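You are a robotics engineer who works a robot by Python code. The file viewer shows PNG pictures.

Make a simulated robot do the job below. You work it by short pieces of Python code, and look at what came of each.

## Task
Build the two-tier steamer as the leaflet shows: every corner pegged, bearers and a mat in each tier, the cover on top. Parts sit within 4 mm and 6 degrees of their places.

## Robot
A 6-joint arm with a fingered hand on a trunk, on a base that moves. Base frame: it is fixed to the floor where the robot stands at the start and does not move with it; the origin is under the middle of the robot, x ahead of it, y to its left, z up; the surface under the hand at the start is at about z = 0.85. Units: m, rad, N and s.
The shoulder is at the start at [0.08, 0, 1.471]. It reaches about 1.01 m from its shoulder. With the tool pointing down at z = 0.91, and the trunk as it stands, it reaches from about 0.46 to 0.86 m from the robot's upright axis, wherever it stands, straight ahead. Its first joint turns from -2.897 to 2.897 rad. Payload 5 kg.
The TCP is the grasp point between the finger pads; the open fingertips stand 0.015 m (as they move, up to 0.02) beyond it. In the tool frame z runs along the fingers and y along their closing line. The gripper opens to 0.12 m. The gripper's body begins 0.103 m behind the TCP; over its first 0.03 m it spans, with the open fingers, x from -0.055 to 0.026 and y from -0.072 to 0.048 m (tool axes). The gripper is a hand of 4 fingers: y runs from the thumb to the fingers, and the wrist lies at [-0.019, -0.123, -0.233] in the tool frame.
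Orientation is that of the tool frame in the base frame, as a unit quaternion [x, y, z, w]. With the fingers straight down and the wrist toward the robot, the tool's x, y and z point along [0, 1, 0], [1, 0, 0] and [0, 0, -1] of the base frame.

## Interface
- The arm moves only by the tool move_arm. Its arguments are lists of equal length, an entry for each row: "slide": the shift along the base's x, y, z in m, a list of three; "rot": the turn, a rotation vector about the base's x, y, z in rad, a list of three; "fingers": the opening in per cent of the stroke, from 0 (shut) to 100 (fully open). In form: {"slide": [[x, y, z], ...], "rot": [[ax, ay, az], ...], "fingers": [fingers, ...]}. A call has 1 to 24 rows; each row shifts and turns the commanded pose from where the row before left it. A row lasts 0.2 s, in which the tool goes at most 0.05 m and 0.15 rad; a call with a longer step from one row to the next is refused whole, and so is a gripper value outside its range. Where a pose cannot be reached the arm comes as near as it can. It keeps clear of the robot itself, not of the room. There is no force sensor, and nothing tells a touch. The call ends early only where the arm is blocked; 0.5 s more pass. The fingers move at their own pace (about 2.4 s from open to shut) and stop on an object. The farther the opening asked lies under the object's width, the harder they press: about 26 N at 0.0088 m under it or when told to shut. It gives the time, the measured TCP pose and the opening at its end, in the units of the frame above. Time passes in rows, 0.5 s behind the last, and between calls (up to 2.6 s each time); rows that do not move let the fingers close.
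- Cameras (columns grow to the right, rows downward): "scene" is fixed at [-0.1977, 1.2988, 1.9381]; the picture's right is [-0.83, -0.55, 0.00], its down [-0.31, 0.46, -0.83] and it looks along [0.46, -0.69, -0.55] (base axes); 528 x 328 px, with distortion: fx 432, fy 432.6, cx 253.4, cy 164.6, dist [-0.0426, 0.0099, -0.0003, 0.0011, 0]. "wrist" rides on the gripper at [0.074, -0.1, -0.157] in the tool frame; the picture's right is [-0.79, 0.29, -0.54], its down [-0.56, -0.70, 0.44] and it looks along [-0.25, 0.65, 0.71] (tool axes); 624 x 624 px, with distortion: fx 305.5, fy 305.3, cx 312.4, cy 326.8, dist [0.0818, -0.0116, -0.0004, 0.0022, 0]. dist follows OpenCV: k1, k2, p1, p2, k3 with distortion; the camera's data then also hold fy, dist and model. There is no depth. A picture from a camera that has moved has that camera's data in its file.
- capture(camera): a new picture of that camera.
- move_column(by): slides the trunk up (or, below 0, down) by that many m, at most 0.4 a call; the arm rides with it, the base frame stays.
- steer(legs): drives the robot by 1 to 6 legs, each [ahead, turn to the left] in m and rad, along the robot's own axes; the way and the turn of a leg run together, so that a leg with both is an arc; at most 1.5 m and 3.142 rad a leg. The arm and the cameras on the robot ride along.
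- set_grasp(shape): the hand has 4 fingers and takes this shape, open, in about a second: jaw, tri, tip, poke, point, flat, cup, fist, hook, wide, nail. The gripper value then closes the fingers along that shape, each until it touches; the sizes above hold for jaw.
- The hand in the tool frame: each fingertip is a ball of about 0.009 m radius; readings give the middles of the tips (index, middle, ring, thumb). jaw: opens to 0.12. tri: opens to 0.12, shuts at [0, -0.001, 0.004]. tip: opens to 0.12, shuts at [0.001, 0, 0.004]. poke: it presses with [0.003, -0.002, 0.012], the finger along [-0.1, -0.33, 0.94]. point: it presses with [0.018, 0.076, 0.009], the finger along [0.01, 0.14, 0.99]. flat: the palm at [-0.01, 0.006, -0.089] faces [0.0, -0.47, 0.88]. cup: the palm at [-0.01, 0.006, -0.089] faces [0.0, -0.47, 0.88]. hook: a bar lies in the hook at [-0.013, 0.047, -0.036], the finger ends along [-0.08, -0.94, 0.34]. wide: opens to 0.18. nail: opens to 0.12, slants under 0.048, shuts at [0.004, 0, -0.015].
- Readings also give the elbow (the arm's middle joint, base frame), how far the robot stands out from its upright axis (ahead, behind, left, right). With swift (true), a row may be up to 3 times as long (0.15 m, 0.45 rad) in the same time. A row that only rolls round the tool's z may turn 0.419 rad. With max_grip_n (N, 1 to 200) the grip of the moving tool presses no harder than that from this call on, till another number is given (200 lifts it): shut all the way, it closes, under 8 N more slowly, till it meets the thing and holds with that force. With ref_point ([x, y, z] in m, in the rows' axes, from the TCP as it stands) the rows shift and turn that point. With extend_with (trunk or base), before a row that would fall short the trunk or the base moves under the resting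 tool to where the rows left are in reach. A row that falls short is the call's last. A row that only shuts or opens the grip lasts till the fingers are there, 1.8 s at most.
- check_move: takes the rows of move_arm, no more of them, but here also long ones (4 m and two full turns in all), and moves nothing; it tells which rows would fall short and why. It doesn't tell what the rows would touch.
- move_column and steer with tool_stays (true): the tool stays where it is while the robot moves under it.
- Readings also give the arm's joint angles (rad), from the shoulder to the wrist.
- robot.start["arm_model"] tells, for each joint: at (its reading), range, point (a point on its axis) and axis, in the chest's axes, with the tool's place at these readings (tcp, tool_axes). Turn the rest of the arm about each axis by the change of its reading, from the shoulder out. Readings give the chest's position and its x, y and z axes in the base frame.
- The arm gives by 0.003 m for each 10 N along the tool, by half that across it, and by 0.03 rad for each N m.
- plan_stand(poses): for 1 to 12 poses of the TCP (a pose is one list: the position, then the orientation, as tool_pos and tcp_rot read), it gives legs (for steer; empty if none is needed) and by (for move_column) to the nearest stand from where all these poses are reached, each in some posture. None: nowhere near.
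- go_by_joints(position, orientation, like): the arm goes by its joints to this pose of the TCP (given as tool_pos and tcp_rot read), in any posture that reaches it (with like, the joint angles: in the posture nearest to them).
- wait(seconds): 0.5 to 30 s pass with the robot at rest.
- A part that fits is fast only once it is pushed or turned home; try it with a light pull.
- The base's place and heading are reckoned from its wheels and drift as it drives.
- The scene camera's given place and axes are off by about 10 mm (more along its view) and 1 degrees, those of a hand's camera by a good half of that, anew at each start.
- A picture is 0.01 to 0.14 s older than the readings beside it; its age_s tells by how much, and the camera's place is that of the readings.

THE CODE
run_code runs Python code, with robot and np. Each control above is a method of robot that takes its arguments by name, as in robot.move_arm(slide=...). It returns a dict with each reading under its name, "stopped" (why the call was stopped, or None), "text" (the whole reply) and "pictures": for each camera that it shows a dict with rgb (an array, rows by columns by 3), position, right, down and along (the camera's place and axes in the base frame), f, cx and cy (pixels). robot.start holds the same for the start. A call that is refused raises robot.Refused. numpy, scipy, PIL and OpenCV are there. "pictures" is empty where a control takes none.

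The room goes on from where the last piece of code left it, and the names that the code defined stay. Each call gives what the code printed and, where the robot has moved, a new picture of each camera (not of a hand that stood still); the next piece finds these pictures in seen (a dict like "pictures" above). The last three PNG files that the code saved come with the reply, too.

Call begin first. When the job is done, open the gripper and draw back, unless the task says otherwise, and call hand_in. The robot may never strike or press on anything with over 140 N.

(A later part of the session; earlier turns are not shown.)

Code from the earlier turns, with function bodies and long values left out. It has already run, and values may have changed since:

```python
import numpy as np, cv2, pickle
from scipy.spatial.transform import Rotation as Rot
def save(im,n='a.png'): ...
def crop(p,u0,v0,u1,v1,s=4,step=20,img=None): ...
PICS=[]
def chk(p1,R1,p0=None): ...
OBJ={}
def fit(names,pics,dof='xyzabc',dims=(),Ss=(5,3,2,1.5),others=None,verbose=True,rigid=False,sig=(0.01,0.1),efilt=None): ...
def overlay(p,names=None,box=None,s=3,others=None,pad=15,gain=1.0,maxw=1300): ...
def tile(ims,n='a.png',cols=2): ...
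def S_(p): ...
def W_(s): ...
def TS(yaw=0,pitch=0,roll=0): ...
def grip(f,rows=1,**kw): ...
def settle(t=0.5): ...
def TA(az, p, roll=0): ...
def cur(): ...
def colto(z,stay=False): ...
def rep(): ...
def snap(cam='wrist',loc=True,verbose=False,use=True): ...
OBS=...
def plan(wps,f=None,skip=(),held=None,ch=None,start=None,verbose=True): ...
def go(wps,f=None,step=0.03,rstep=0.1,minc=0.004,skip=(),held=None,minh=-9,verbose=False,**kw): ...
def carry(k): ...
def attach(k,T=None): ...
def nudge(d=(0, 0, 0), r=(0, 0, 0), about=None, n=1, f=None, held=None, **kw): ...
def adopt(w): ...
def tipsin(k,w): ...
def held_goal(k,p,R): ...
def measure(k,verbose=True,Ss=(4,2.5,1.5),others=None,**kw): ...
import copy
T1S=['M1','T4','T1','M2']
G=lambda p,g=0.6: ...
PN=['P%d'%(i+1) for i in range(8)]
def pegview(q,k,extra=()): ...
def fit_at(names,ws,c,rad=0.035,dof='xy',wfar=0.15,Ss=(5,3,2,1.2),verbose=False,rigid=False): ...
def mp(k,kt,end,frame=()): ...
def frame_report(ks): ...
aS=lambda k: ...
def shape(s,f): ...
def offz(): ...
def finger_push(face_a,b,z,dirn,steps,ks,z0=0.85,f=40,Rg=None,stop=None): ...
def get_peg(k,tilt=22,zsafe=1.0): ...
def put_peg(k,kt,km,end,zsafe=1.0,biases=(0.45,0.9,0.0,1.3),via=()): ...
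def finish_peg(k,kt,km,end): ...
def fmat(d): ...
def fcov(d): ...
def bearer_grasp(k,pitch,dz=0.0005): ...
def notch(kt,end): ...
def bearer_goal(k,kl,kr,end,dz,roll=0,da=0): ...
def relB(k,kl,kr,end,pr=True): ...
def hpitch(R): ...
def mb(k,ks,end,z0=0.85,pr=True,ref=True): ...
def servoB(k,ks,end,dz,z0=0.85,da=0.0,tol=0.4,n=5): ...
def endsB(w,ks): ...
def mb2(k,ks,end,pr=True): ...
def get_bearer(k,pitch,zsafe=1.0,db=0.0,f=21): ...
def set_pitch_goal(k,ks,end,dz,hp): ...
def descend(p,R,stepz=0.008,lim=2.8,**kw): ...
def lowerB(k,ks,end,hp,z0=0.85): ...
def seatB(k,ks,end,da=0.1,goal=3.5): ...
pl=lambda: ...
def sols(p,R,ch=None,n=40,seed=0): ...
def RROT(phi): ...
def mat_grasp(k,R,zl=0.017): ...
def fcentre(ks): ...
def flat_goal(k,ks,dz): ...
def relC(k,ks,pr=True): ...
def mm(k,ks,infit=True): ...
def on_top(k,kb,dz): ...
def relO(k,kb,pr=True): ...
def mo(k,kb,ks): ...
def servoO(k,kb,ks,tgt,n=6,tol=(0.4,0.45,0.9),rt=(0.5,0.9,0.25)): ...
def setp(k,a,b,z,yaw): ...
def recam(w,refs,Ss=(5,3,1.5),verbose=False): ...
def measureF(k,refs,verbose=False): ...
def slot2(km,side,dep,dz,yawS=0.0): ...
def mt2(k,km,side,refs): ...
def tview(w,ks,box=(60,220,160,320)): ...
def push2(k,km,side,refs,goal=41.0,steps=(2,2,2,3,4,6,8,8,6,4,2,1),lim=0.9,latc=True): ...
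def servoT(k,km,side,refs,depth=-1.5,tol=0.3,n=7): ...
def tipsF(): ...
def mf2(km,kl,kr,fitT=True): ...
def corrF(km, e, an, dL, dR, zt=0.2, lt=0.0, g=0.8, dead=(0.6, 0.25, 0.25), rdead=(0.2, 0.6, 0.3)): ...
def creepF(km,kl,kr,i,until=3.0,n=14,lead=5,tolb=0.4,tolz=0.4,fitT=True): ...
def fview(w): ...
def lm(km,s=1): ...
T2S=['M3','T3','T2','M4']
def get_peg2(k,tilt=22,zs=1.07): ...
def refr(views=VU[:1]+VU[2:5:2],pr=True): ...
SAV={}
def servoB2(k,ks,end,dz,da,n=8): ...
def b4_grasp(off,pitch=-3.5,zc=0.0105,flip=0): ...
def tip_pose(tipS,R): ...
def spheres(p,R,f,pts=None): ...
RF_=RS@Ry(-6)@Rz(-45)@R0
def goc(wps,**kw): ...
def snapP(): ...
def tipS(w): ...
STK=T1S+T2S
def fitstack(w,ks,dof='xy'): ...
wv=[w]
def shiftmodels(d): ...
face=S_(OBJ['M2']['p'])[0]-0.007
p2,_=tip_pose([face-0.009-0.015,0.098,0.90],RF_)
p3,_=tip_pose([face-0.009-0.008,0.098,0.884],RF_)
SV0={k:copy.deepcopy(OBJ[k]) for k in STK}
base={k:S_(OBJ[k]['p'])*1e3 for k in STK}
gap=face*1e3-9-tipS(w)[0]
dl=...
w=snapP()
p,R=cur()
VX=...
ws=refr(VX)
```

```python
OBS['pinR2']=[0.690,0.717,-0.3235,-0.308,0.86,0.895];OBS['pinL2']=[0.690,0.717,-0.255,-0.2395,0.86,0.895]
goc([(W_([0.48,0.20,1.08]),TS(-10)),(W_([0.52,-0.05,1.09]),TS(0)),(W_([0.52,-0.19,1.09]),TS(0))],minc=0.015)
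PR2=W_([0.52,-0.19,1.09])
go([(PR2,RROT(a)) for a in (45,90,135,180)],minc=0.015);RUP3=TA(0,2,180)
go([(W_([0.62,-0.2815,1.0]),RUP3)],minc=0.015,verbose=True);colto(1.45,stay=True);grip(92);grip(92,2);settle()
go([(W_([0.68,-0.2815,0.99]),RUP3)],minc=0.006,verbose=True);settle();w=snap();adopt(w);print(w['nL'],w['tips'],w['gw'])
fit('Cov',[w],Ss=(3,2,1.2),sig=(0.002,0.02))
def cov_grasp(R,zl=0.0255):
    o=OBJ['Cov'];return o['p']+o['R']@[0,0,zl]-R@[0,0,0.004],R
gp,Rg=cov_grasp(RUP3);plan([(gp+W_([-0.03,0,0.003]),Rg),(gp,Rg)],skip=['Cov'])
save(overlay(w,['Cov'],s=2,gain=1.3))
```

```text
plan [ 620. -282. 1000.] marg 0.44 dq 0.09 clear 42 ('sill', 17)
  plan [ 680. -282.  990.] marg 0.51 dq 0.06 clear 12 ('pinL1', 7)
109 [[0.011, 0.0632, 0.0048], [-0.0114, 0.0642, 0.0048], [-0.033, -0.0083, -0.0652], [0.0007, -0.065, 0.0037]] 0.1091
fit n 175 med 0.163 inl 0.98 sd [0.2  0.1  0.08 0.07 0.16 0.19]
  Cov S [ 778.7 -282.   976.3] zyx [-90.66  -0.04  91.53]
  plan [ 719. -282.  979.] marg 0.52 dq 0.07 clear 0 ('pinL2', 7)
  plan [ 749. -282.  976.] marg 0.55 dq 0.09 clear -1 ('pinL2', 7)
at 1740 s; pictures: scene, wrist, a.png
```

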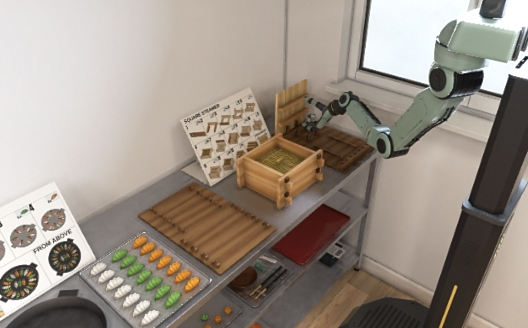

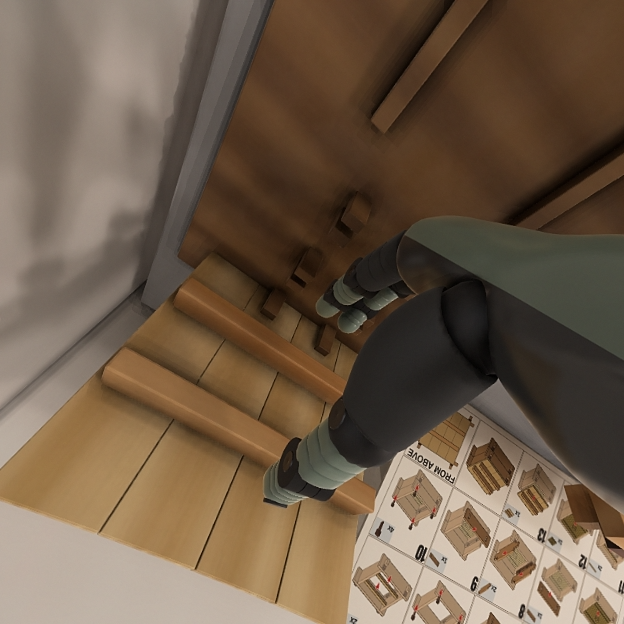

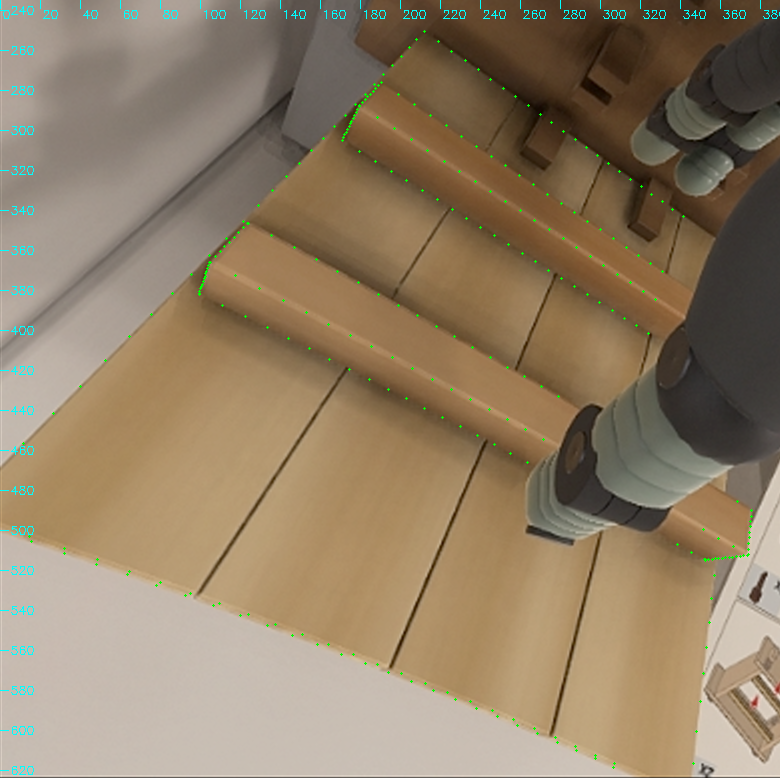

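```python
import inspect
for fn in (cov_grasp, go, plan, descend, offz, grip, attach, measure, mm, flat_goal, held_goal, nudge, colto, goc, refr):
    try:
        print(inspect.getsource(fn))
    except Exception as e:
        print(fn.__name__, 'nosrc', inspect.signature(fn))
print(rep())
```

```text
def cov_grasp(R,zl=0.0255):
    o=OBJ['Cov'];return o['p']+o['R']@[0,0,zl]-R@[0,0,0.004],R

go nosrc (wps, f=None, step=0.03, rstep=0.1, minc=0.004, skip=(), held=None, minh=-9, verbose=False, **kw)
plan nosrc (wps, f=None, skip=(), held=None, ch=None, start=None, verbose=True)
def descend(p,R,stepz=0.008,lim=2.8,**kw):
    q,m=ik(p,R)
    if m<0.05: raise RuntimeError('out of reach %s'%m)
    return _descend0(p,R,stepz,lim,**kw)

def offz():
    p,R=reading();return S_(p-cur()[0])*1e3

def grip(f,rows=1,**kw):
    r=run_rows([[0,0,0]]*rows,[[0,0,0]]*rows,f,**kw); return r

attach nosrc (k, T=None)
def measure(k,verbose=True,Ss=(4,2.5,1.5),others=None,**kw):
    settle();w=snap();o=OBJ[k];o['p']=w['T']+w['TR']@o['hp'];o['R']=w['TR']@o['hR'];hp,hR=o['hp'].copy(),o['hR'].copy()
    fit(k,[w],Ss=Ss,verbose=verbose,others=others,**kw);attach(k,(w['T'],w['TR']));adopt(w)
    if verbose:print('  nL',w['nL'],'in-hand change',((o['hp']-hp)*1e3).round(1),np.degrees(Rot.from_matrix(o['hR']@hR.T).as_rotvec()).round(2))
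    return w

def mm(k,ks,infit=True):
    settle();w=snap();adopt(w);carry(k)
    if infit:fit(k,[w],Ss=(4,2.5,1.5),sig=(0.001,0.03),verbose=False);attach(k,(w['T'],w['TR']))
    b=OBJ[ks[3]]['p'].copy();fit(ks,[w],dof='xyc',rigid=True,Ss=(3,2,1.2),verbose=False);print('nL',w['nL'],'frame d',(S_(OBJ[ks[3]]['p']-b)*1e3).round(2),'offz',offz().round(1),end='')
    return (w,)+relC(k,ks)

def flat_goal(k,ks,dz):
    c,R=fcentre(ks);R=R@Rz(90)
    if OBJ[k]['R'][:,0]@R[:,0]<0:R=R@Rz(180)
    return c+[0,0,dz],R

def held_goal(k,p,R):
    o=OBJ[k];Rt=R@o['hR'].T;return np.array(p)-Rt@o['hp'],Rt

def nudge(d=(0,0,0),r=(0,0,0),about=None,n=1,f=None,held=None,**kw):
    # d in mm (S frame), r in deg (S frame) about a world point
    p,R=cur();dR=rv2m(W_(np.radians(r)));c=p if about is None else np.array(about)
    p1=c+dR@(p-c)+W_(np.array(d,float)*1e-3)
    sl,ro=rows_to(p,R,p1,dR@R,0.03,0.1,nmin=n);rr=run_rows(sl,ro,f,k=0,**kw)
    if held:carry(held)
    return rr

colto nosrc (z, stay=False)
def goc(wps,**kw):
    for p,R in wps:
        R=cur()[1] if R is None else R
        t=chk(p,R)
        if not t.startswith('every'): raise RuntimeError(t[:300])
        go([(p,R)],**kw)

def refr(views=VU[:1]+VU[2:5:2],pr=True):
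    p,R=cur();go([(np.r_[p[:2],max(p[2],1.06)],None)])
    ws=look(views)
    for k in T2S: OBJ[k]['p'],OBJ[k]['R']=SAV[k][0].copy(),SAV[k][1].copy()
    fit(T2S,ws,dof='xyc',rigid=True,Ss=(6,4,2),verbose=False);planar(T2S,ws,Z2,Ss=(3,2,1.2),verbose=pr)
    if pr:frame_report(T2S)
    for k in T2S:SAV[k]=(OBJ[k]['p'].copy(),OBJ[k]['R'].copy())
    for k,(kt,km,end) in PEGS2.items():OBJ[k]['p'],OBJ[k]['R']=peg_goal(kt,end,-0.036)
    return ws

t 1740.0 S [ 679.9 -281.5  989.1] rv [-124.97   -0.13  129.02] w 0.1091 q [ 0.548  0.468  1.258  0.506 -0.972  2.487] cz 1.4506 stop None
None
at 1740 s; pictures: none, as the robot has not moved
```

```python
w=snap();adopt(w)
gp,Rg=cov_grasp(RUP3)
print(S_(gp)*1e3, S_(OBJ['Cov']['p'])*1e3)
print(plan([(gp,Rg)],f=92,skip=['Cov']))
print(chk(gp,Rg)[:300])
save(overlay(w,['Cov']),'a.png') if False else None
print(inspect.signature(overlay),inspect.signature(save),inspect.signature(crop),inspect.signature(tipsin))
print(w.keys())
```

```text
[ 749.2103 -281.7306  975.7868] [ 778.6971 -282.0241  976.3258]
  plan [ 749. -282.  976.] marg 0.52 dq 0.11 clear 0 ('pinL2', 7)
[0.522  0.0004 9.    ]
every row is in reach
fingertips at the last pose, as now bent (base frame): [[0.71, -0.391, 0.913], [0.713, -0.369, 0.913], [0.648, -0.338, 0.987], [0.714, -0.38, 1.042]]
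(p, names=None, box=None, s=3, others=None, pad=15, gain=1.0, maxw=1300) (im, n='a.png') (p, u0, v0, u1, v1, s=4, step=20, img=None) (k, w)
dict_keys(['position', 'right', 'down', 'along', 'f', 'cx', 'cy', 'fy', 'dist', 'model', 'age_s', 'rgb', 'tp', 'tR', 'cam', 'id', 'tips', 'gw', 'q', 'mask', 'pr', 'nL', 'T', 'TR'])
at 1740 s; pictures: scene, wrist
```

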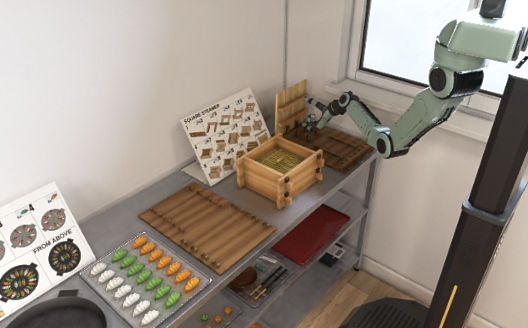

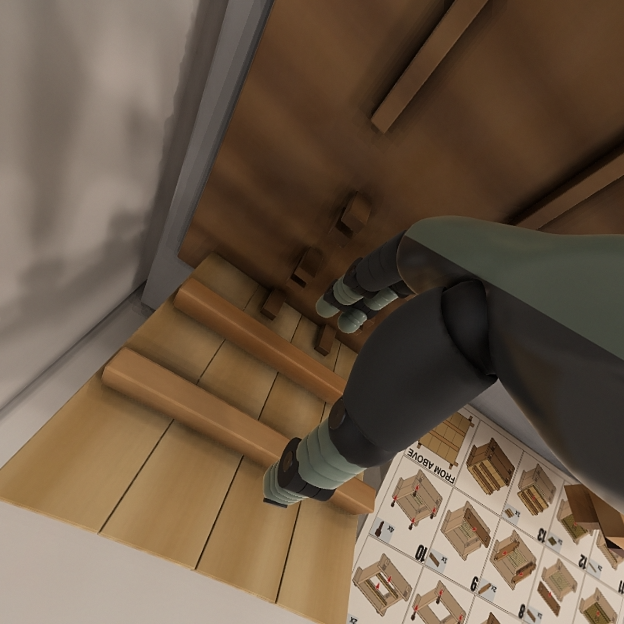

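```python
p0,R0=cur()
print(offz())
for t in (0.35,0.65):
    go([(p0+(gp-p0)*t+np.array([0,0,-0.007*t*(1-t)]),Rg)],f=92,step=0.01,minc=-0.005,skip=['Cov']);settle();print(offz().round(1))
w=snap();adopt(w)
save(overlay(w,['Cov']),'a.png')
```

```text
[ 0.0538 -0.5429  1.3131]
[-0.7 -0.7 -0.2]
[ 0.  -1.3  1. ]
at 1743 s; pictures: scene, wrist, a.png
```

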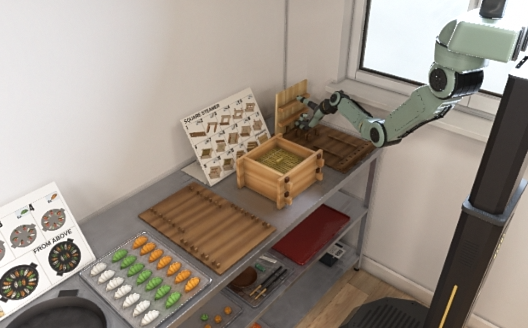

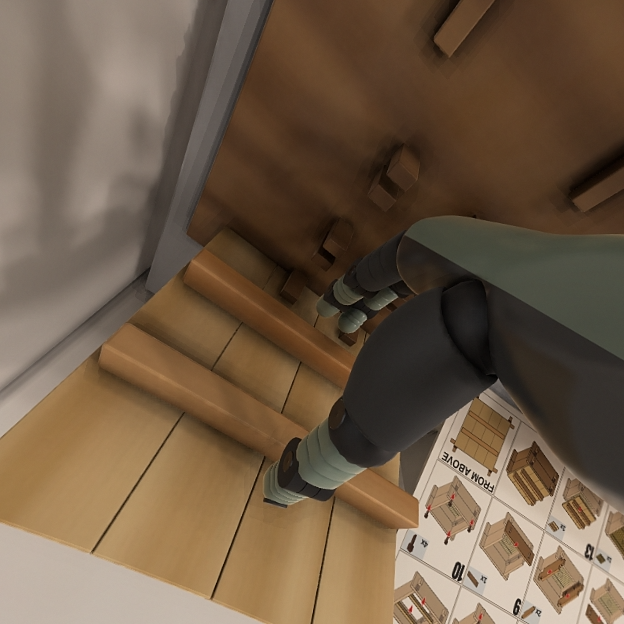

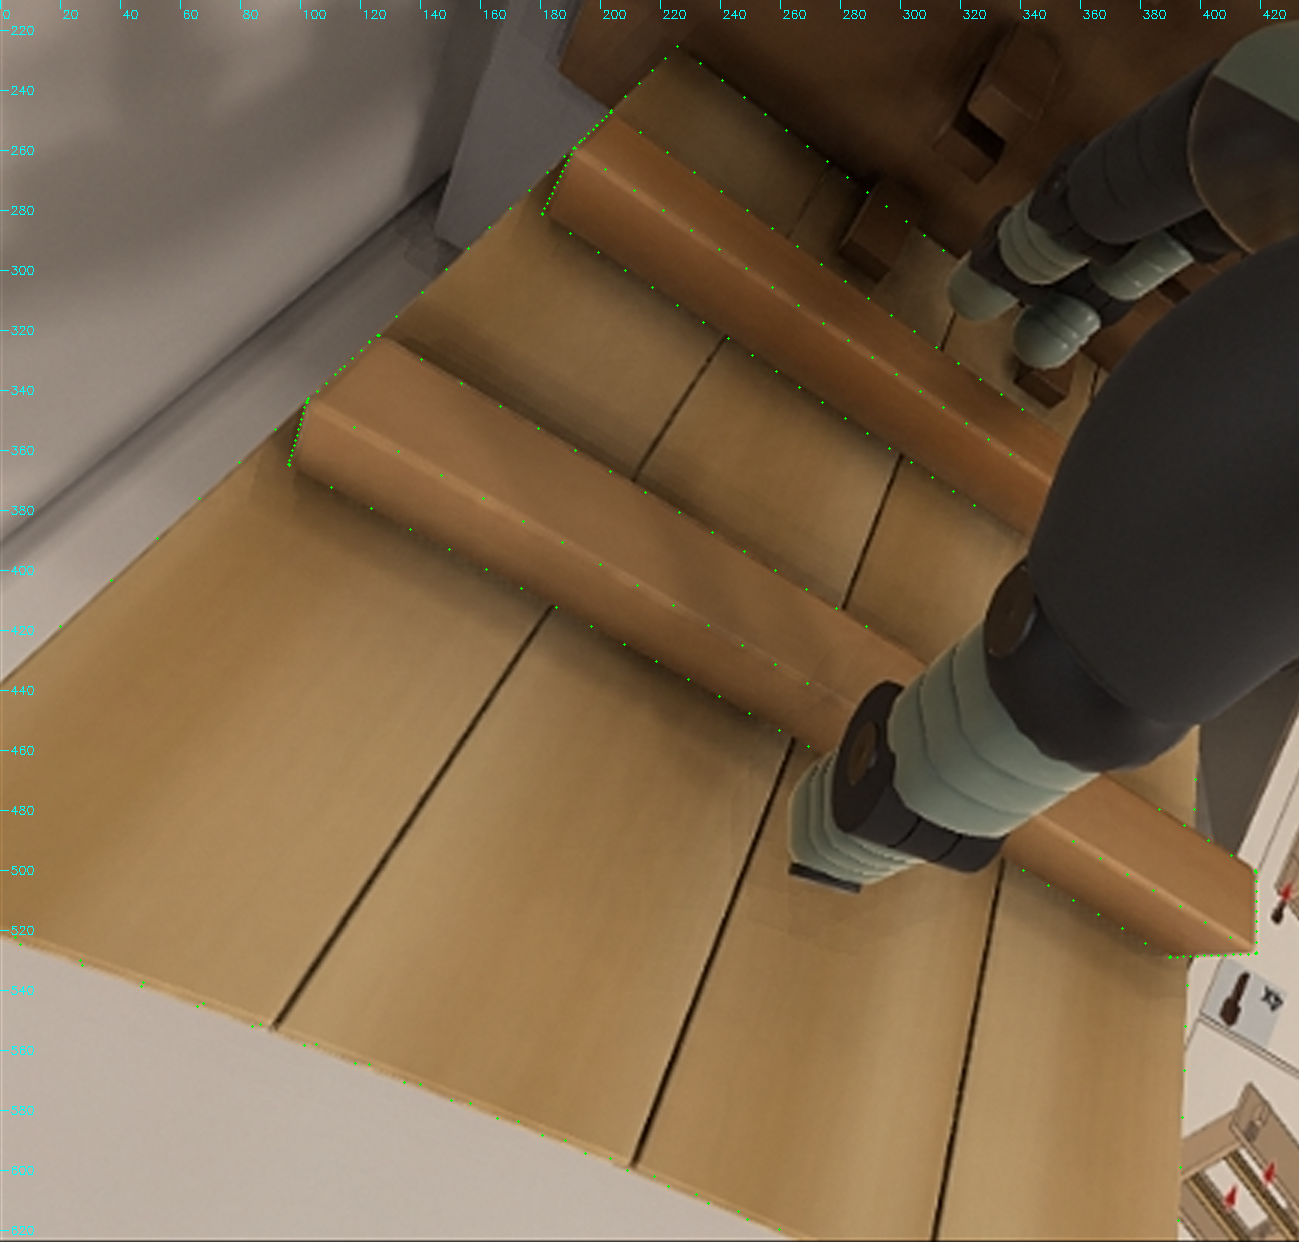

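```python
for t in (0.83,1.0):
    go([(p0+(gp-p0)*t,Rg)],f=92,step=0.006,minc=-0.005,skip=['Cov']);settle();print(offz().round(1))
w=snap();adopt(w)
fit('Cov',[w],Ss=(3,2,1.2),others=[])
print(tipsin('Cov',w))
save(overlay(w,['Cov']),'a.png')
```

```text
[0.2 0.2 0.7]
[-0.7 -0.9  0.2]
fit n 149 med 0.158 inl 0.91 sd [0.16 0.07 0.07 0.06 0.12 0.12]
  Cov S [ 778.7 -282.   976.4] zyx [-90.82  -0.12  91.61]
tips in Cov [array([ 10.8, -63.3,  28.7]), array([-11.6, -64.2,  29.1]), array([-32.2,  12.7,  94.5]), array([ 0.7, 64.7, 21.6])]
None
at 1746 s; pictures: scene, wrist, a.png
```

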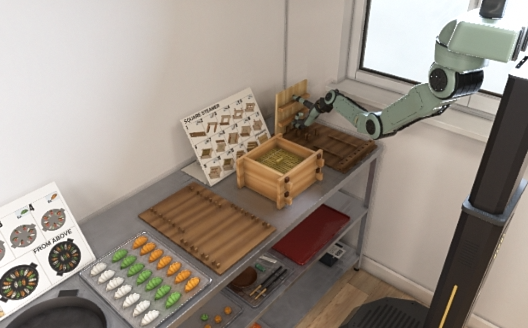

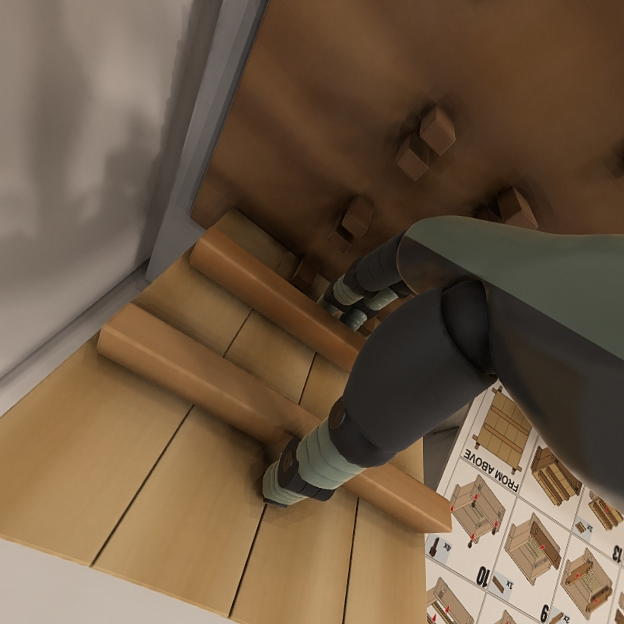

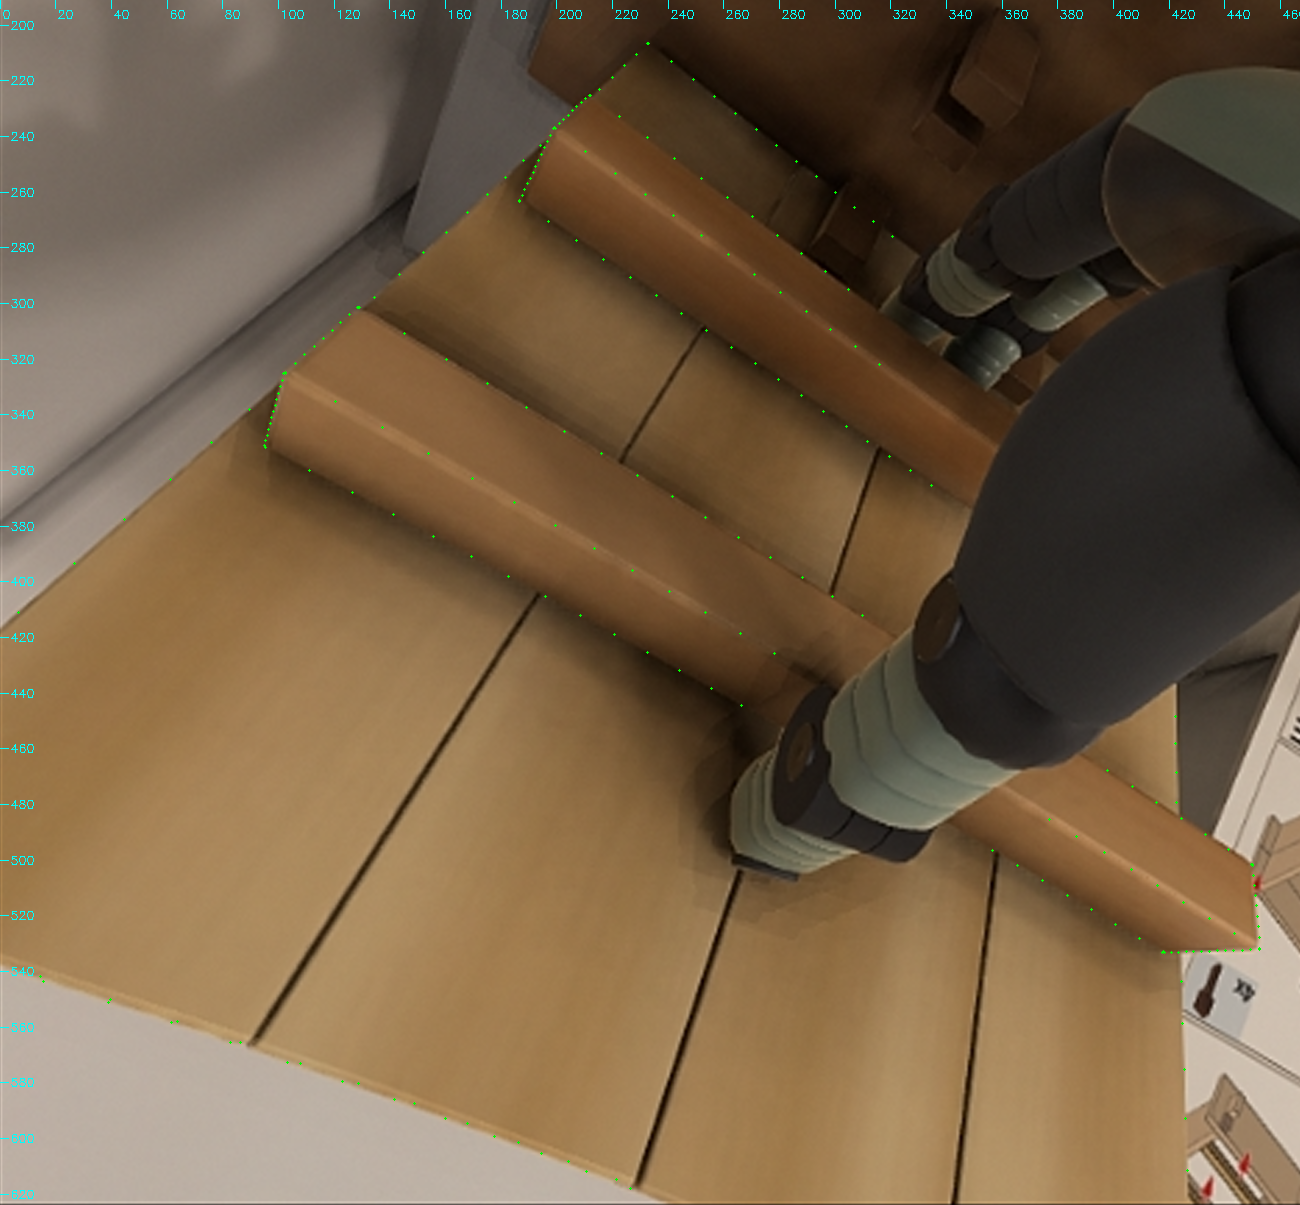

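```python
Rg2=TA(0.0,-0.6,180)
gp2,_=cov_grasp(Rg2,zl=0.0252)
go([(gp2,Rg2)],f=92,step=0.006,rstep=0.02,minc=-0.008,skip=['Cov']);settle();print(offz().round(1))
w=snap();adopt(w);fit('Cov',[w],Ss=(3,2,1.2),others=[]);tipsin('Cov',w)
for f in (86,82):
    grip(f,2);settle();w=snap();tipsin('Cov',w);print(f,w['gw'],offz().round(1))
```

```text
plan [ 753. -281.  972.] marg -9.00 dq 0.26 clear -141 ('table', 16)
Traceback (most recent call last):
  File "code199", line 3, in <module>
    go([(gp2,Rg2)],f=92,step=0.006,rstep=0.02,minc=-0.008,skip=['Cov']);settle();print(offz().round(1))
    ~~^^^^^^^^^^^^^^^^^^^^^^^^^^^^^^^^^^^^^^^^^^^^^^^^^^^^^^^^^^^^^^^^^
RuntimeError: plan refused [-9.     -0.1415  9.    ]
at 1746 s; pictures: none, as the robot has not moved
```

```python
print(RUP3.round(3)); print(TA(0,2,180).round(3)); print(Rg2.round(3)); print(cur()[1].round(3))
print(S_(gp2),S_(gp))
```

```text
(az, p, roll=0)
[[-0.129 -0.035  0.991]
 [-0.992  0.004 -0.129]
 [ 0.    -0.999 -0.035]]
[[ 0.127 -0.991  0.049]
 [ 0.983  0.119 -0.137]
 [ 0.13   0.066  0.989]]
[[ 0.121 -0.993  0.005]
 [ 0.984  0.119 -0.132]
 [ 0.13   0.021  0.991]]
[[-0.13  -0.037  0.991]
 [-0.991  0.005 -0.13 ]
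 [ 0.    -0.999 -0.037]]
[ 0.7534 -0.2812  0.9717] [ 0.7492 -0.2817  0.9758]
at 1746 s; pictures: none, as the robot has not moved
```

```python
R0=np.array([[0.,1,0],[1,0,0],[0,0,-1]])
print(np.abs(TA(0,2,180)-RUP3).max())
import types,dis
def gl(fn):
    s=set()
    def rec(c):
        for i in dis.get_instructions(c):
            if i.opname=='LOAD_GLOBAL': s.add(i.argval)
        for k in c.co_consts:
            if isinstance(k,types.CodeType): rec(k)
    rec(fn.__code__);return s
USE={}
for n_,f_ in list(globals().items()):
    if isinstance(f_,types.FunctionType) and f_.__globals__ is globals():
        for g_ in gl(f_): USE.setdefault(g_,[]).append(n_)
print({k:USE.get(k) for k in ('p0','R0','gp','Rg','t','w','f','fn','gp2','Rg2','gl','dis','types','inspect')})
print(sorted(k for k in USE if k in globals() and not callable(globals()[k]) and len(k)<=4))
```

```text
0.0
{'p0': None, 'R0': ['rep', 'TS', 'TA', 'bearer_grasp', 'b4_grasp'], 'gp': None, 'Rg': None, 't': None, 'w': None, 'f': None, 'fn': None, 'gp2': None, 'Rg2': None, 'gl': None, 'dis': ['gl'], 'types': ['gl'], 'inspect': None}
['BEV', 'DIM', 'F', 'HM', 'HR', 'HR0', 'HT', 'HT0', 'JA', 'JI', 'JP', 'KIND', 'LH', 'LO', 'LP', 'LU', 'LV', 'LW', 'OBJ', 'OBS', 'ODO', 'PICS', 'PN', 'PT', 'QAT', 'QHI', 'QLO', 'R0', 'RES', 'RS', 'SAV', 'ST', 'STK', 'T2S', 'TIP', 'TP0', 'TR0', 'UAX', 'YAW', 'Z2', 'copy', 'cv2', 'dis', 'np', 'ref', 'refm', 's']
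at 1746 s; pictures: none, as the robot has not moved
```

```python
Rg2=TA(0.0,-0.6,180)
gp2,_=cov_grasp(Rg2,zl=0.0252)
print(S_(gp2),np.degrees(Rot.from_matrix(Rg2@cur()[1].T).as_rotvec()))
go([(gp2,Rg2)],f=92,step=0.006,rstep=0.02,minc=-0.008,skip=['Cov']);settle();print(offz().round(1))
w=snap();adopt(w);fit('Cov',[w],Ss=(3,2,1.2),others=[]);tipsin('Cov',w)
for f in (86,82):
    grip(f,2);settle();w=snap();tipsin('Cov',w);print(f,w['gw'],offz().round(1))
```

```text
[ 0.7495 -0.2817  0.9757] [-0.3434 -2.727   0.0967]
[ 0.6 -1.   0.9]
fit n 148 med 0.19 inl 0.91 sd [0.17 0.08 0.09 0.06 0.12 0.12]
  Cov S [ 778.7 -282.   976.4] zyx [-90.81  -0.08  91.68]
tips in Cov [array([ 10.8, -63.4,  24.8]), array([-11.6, -64.3,  25.2]), array([-31.5,   9.6,  94.3]), array([ 1.2, 64.9, 23.8])]
tips in Cov [array([ 11.3, -61.3,  25.3]), array([-11.4, -60.8,  25.9]), array([-31.9,   9.4,  94.8]), array([ 0.5, 61.4, 23.8])]
86 0.1044 [ 0.1 -0.8  1. ]
tips in Cov [array([ 11.1, -59.4,  24.2]), array([-10.9, -59.6,  25.7]), array([-31.9,   9.4,  94.8]), array([ 0.6, 59.6, 24.3])]
82 0.0972 [ 0.1 -0.9  1. ]
at 1750 s; pictures: scene, wrist
```

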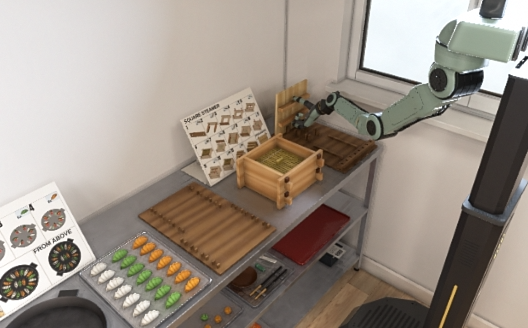

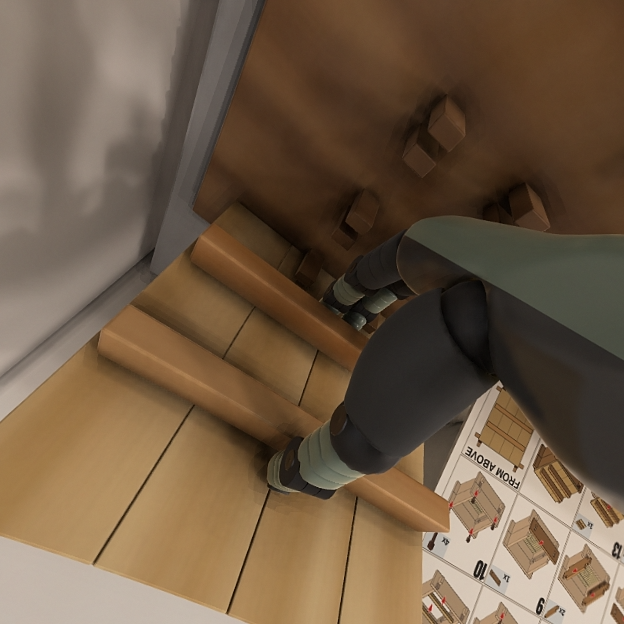

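```python
for f in (77,72):
    grip(f,2,max_grip_n=200);settle();w=snap();tipsin('Cov',w);print(f,w['gw'],offz().round(1))
adopt(w);fit('Cov',[w],Ss=(3,2,1.2),others=[]);attach('Cov',(w['T'],w['TR']))
up=OBJ['Cov']['R'][:,1];print(S_(up))
nudge(S_(up)*10,n=3,held='Cov');w=measure('Cov',Ss=(3,2,1.2),others=[]);tipsin('Cov',w);print(w['gw'],offz().round(1))
```

```text
tips in Cov [array([ 11.4, -57.2,  24.2]), array([-10.7, -56.1,  25. ]), array([-31.6,   7.2, 106.5]), array([ 0.2, 56.4, 23.7])]
77 0.096 [-0.  -0.8  1.3]
tips in Cov [array([ 11.1, -56. ,  24.8]), array([-11.3, -55.8,  24.5]), array([-31.2,   8.1, 107.7]), array([ 0.1, 54.8, 23.2])]
72 0.095 [-0.7 -0.5  1.4]
fit n 142 med 0.159 inl 0.94 sd [0.17 0.08 0.08 0.06 0.13 0.12]
  Cov S [ 779.  -282.   976.4] zyx [-90.88  -0.1   91.56]
[-0.0272  0.0021  0.9996]
fit n 146 med 0.186 inl 0.92 sd [0.18 0.09 0.1  0.07 0.14 0.13]
  Cov S [ 779.  -282.4  984.1] zyx [-90.85   0.31  91.28]
  nL 61 in-hand change [-0.1  0.8 -0.1] [-0.13 -0.02  0.33]
tips in Cov [array([ 11.2, -56. ,  24.6]), array([-11.5, -55.7,  24.4]), array([-31.1,   8.3, 107.9]), array([-0.4, 55. , 24.8])]
0.0943 [ 0.3 -0.5  1. ]
at 1754 s; pictures: scene, wrist
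```

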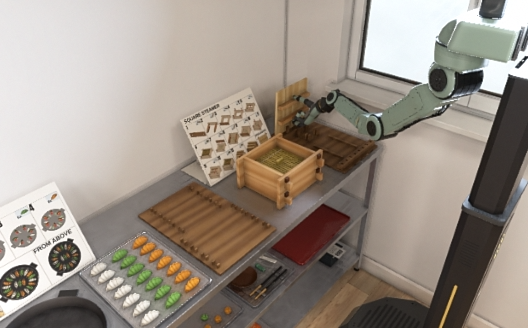

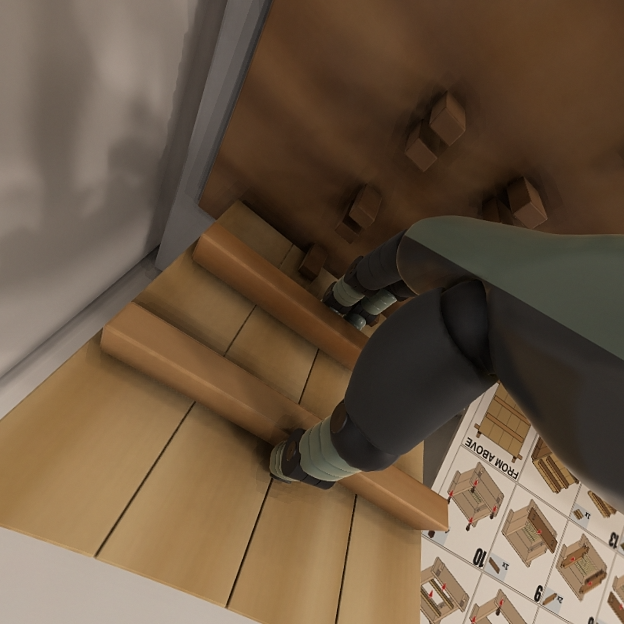

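```python
for i in range(2):
    nudge([-0.3,0,24],n=4,held='Cov');w=measure('Cov',Ss=(3,2,1.2),others=[]);print(w['gw'],offz().round(1))
tipsin('Cov',w)
PR3=W_([0.52,-0.19,1.12])
pc,Rc=cur()
wp1=[(pc+W_([-0.02,0.005,0.02]),RUP3),(W_([0.66,-0.255,1.07]),RUP3),(W_([0.58,-0.22,1.10]),RUP3)]
print(plan(wp1,held='Cov',skip=['Cov']))
```

```text
fit n 150 med 0.192 inl 0.86 sd [0.16 0.08 0.1  0.06 0.13 0.12]
  Cov S [ 778.5 -281.9 1008.5] zyx [-90.97  -0.06  91.3 ]
  nL 67 in-hand change [-0.2  0.  -0. ] [ 0.09  0.12 -0.35]
0.0937 [ 0.3 -1.4  1. ]
fit n 156 med 0.185 inl 0.94 sd [0.16 0.08 0.09 0.07 0.13 0.12]
  Cov S [ 777.9 -281.8 1032.9] zyx [-91.12  -0.    91.16]
  nL 74 in-hand change [ 0.1 -0.1 -0.1] [-0.11  0.15  0.05]
0.0936 [ 0.2 -0.6  0.3]
tips in Cov [array([ 11.2, -56.2,  24.4]), array([-11.2, -56.2,  24.4]), array([-30.5,   8.4, 107.9]), array([ 0.1, 54.9, 24.7])]
  plan [ 729. -277. 1054.] marg 0.41 dq 0.08 clear 69 ('sill', 17) held 47 leaf
  plan [ 660. -255. 1070.] marg 0.36 dq 0.09 clear 88 ('pinL1', 24) held 41 sill
  plan [ 580. -220. 1100.] marg 0.30 dq 0.08 clear 107 ('pinL1', 23) held 51 sill
[0.2973 0.0691 0.0408]
at 1758 s; pictures: scene, wrist
```

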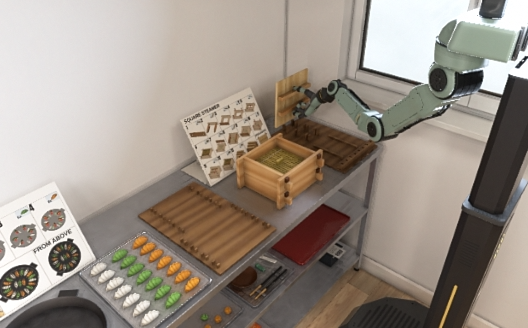

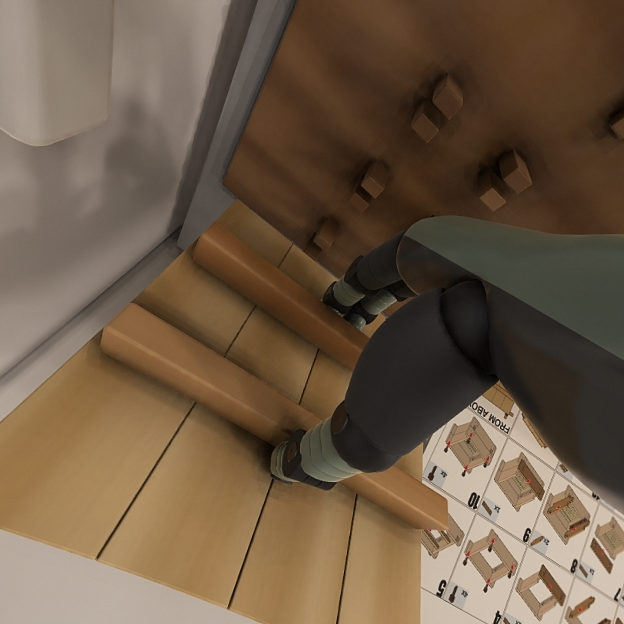

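```python
go(wp1,held='Cov',skip=['Cov'],step=0.02,minh=0.02)
colto(1.555,stay=True);carry('Cov')
go([(PR3,RUP3)],held='Cov',skip=['Cov'],step=0.02,minh=0.02)
w=measure('Cov',Ss=(3,2,1.2),others=[]);print(w['gw'],offz().round(1));tipsin('Cov',w)
wp2=[(PR3,RROT(a)) for a in (180,135,90,45,0)]
print(plan(wp2,held='Cov',skip=['Cov']))
for p_,R_ in wp2: print(S_(R_[:,2]).round(2),S_(R_[:,1]).round(2))
rep()
```

```text
fit n 151 med 0.198 inl 0.9 sd [0.17 0.09 0.09 0.06 0.13 0.13]
  Cov S [ 548.5 -191.3 1119.3] zyx [-91.45  -0.41  88.78]
  nL 18 in-hand change [ 0.1  0.1 -0.1] [ 0.04  0.16 -0.08]
0.0935 [0.  0.1 0.3]
tips in Cov [array([ 11. , -56.1,  24.3]), array([-11.4, -56. ,  24.4]), array([-30.3,   8.6, 107.9]), array([ 0.1, 55. , 24.6])]
  plan [ 520. -190. 1120.] marg 0.42 dq 0.05 clear 125 ('M4', 8) held 64 T2
  plan [ 520. -190. 1120.] marg 0.51 dq 0.10 clear 129 ('M4', 8) held 68 T2
  plan [ 520. -190. 1120.] marg 0.54 dq 0.08 clear 121 ('sill', 13) held 94 rrack
  plan [ 520. -190. 1120.] marg 0.44 dq 0.07 clear 124 ('sill', 13) held 96 sill
  plan [ 520. -190. 1120.] marg 0.41 dq 0.07 clear 148 ('sill', 8) held 92 sill
[0.4085 0.1212 0.064 ]
[ 1.  0. -0.] [-0. -0. -1.]
[ 0.85  0.5  -0.15] [ 0.15 -0.5  -0.85]
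[ 0.5   0.71 -0.5 ] [ 0.5  -0.71 -0.5 ]
[ 0.15  0.5  -0.85] [ 0.85 -0.5  -0.15]
[ 0.  0. -1.] [ 1. -0.  0.]
t 1764.9 S [ 519.9 -190.8 1121.6] rv [ 125.2     0.03 -129.3 ] w 0.0935 q [ 0.557  0.028  1.965  0.447 -1.213  2.611] cz 1.5541 stop None
at 1765 s; pictures: scene, wrist
```

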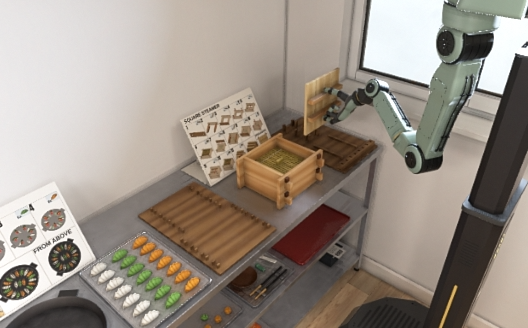

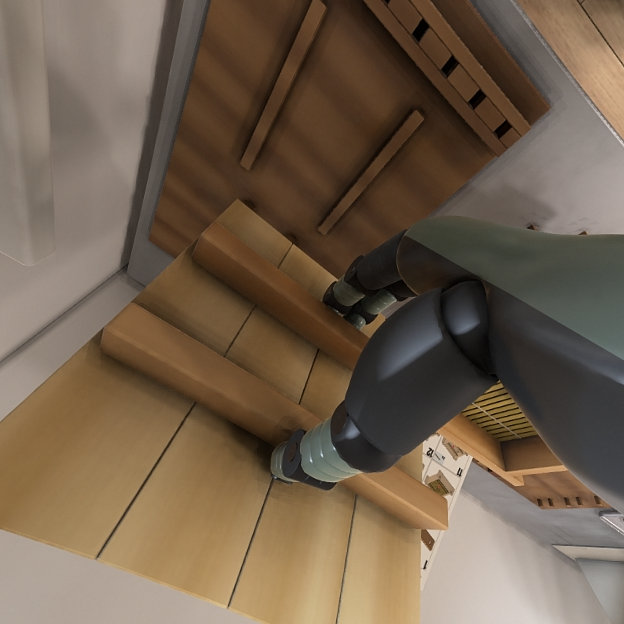

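```python
for sub in (wp2[:2],wp2[2:3],wp2[3:]):
    go(sub,held='Cov',skip=['Cov'],step=0.02,rstep=0.06,minh=0.03)
    w=measure('Cov',Ss=(3,2,1.2),others=[]);print(w['gw'],offz().round(1));tipsin('Cov',w)
    if w['gw']<0.09: break
rep()
```

```text
fit n 168 med 0.197 inl 0.92 sd [0.18 0.09 0.11 0.07 0.13 0.1 ]
  Cov S [ 544.2 -175.3 1114.7] zyx [-54.94 -30.39  81.11]
  nL 3 in-hand change [-0.6 -0.5 -0.4] [ 0.07 -1.21 -0.14]
0.0921 [-0.1  0.3 -0.1]
tips in Cov [array([ 11. , -56.6,  24.3]), array([-11.3, -56.7,  24.8]), array([-32. ,   8.2, 106.9]), array([ 0.6, 56.2, 23.6])]
fit n 158 med 0.163 inl 0.92 sd [0.17 0.13 0.12 0.12 0.12 0.11]
  Cov S [ 534.3 -170.1 1104.8] zyx [  0.03 -45.13  46.2 ]
  nL 13 in-hand change [-0.4 -0.2 -0.1] [ 0.12 -0.34  0.17]
0.0923 [ 0.1 -0.1 -0.1]
tips in Cov [array([ 11.4, -56.7,  24.4]), array([-12.4, -57.2,  24.2]), array([-32.2,   8.2, 106.6]), array([ 0.2, 55.9, 24.2])]
fit n 160 med 0.19 inl 0.86 sd [0.08 0.07 0.15 0.12 0.1  0.05]
  Cov S [ 520.8 -188.9 1090.5] zyx [90.14 -1.21  0.71]
  nL 125 in-hand change [ 1.1 -0.3  0.5] [-0.08  1.18  0.25]
0.0925 [-0.1  0.  -0.7]
tips in Cov [array([ 11. , -55.3,  23.6]), array([-11.5, -55.4,  25.1]), array([-31. ,   7.6, 107.8]), array([ 0.1, 55.3, 23.5])]
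t 1779.5 S [ 520.7 -189.3 1118.5] rv [ 0.13 -0.07  0.05] w 0.0925 q [ 0.511  0.375  1.803  0.297 -1.593 -0.405] cz 1.5541 stop None
at 1779 s; pictures: scene, wrist
```

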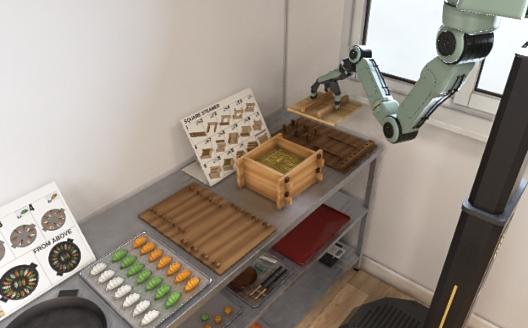

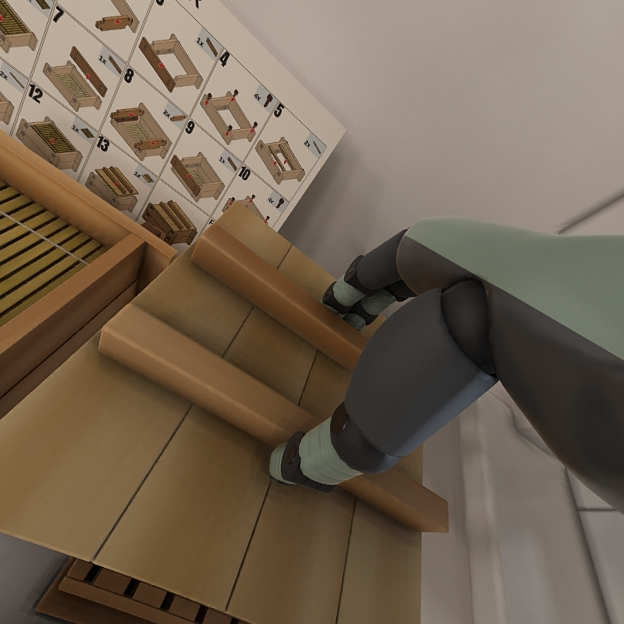

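```python
print(type(PICS),len(PICS))
cands=[p_ for p_ in (PICS.values() if isinstance(PICS,dict) else PICS)][-25:]
for i,p_ in enumerate(cands): print(i,p_.get('id'),p_.get('cam'),(S_(p_['tp'])*1e3).round(0) if 'tp' in p_ else None)
```

```text
<class 'list'> 778
0 753 wrist [350. 138. 876.]
1 754 wrist [352. 137. 877.]
2 755 wrist [345. 137. 877.]
3 756 wrist [ 439.  120. 1070.]
4 757 wrist [ 439.  -60. 1061.]
5 758 wrist [ 562. -100. 1051.]
6 759 wrist [ 639.    1. 1070.]
7 760 wrist [ 600.  201. 1059.]
8 761 wrist [ 460.  258. 1028.]
9 762 wrist [ 680. -282.  989.]
10 763 wrist [ 680. -282.  989.]
11 764 wrist [ 725. -283.  979.]
12 765 wrist [ 749. -283.  976.]
13 766 wrist [ 750. -283.  977.]
14 767 wrist [ 750. -283.  977.]
15 768 wrist [ 750. -283.  977.]
16 769 wrist [ 750. -283.  977.]
17 770 wrist [ 749. -282.  977.]
18 771 wrist [ 750. -283.  986.]
19 772 wrist [ 750. -283. 1010.]
20 773 wrist [ 749. -282. 1034.]
21 774 wrist [ 520. -191. 1122.]
22 775 wrist [ 520. -189. 1119.]
23 776 wrist [ 521. -190. 1119.]
24 777 wrist [ 521. -189. 1119.]
at 1779 s; pictures: none, as the robot has not moved
```

```python
from PIL import Image
im=Image.fromarray(PICS[765]['rgb']).crop((420,370,624,624)).rotate(180).resize((204*5,254*5),Image.LANCZOS)
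im.save('a.png')
```

```text
at 1779 s; pictures: a.png
```

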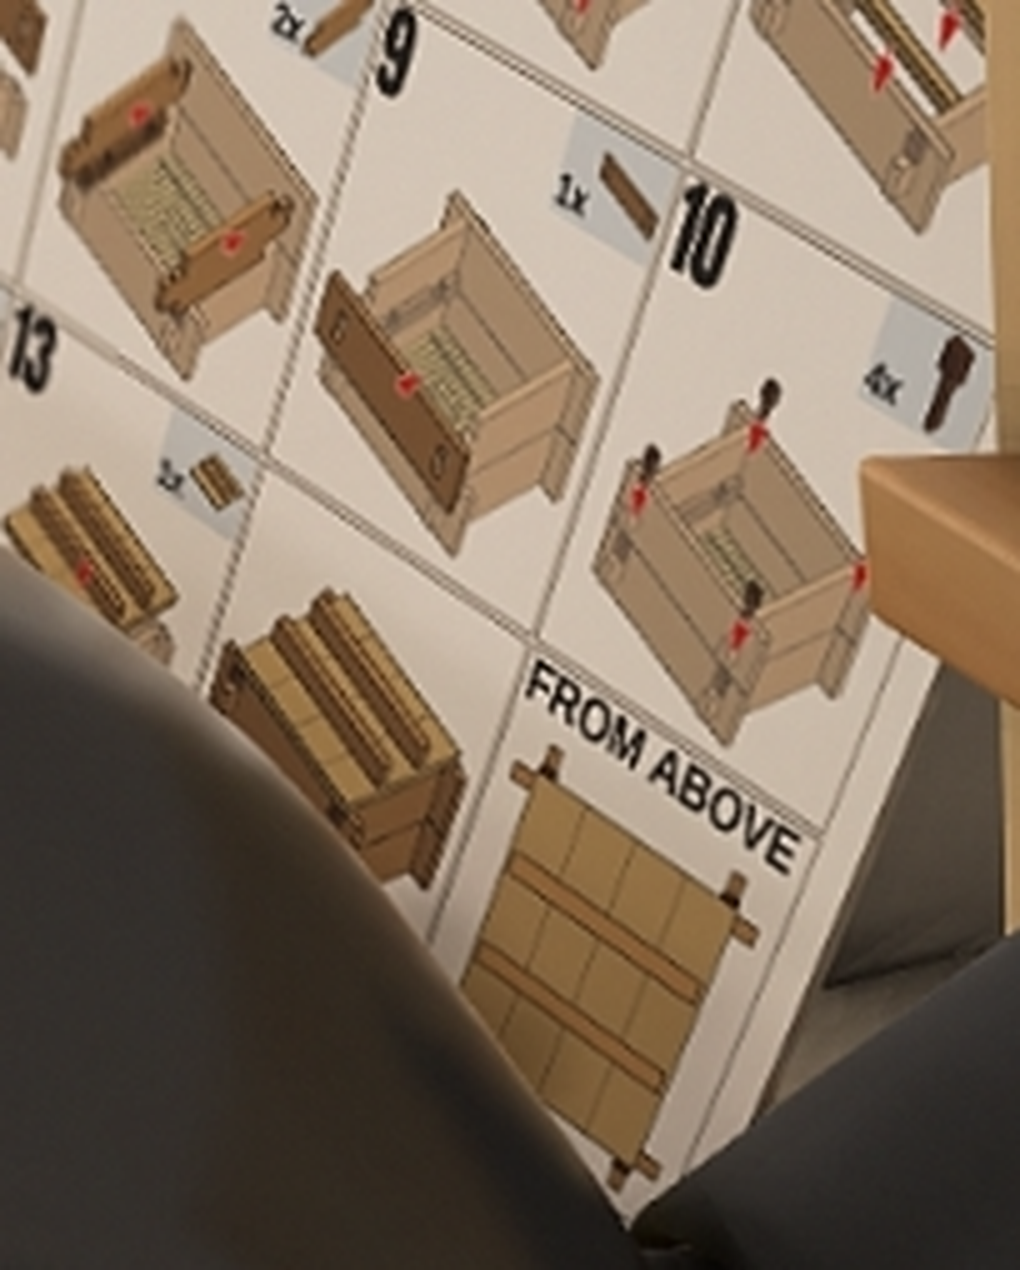

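```python
pg,Rgl=held_goal('Cov',*flat_goal('Cov',T2S,0.070+0.09))
pg2,Rgl2=held_goal('Cov',*flat_goal('Cov',T2S,0.070+0.04))
print(S_(pg),S_(pg2),np.degrees(Rot.from_matrix(Rgl@cur()[1].T).as_rotvec()))
print(plan([(pg,Rgl),(pg2,Rgl2)],held='Cov',skip=['Cov']))
print(chk(pg,Rgl)[:200])
goc([(pg,Rgl),(pg2,Rgl2)],held='Cov',skip=['Cov'],step=0.02,rstep=0.05,minh=0.02)
w=measure('Cov',Ss=(3,2,1.2),others=[]);print(w['gw'],offz().round(1));tipsin('Cov',w)
relC('Cov',T2S)
save(overlay(w,['Cov']+T2S,box=(0,150,624,624),s=2),'a.png')
```

```text
[0.5375 0.0988 1.1087] [0.5375 0.0988 1.0587] [-1.2945 -0.5526 -0.0137]
  plan [ 537.   99. 1109.] marg 0.42 dq 0.04 clear 109 ('T2', 9) held 91 M4
  plan [ 537.   99. 1059.] marg 0.51 dq 0.05 clear 70 ('M4', 9) held 41 M4
[0.4164 0.0696 0.0413]
every row is in reach
fingertips at the last pose, as now bent (base frame): [[0.604, 0.029, 1.104], [0.602, 0.006, 1.105], [0.536, -0.005, 1.187], [0.493, 0.032, 1.104]]
fit n 146 med 0.194 inl 0.93 sd [0.08 0.08 0.14 0.11 0.1  0.06]
  Cov S [ 536.3   97.9 1029.6] zyx [90.59  0.38 -0.12]
  nL 78 in-hand change [-0.2 -0.   0.3] [-0.16 -0.18 -0.25]
0.0929 [-0.1 -0.9 -0.3]
tips in Cov [array([ 10.9, -55.5,  23.8]), array([-11. , -55.1,  25.1]), array([-31.2,   7.4, 108. ]), array([ 0.5, 55.2, 24. ])]
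  centre [ -1.55  -0.75 109.61] rot [-0.38 -0.13  0.45]
at 1786 s; pictures: scene, wrist, a.png
```

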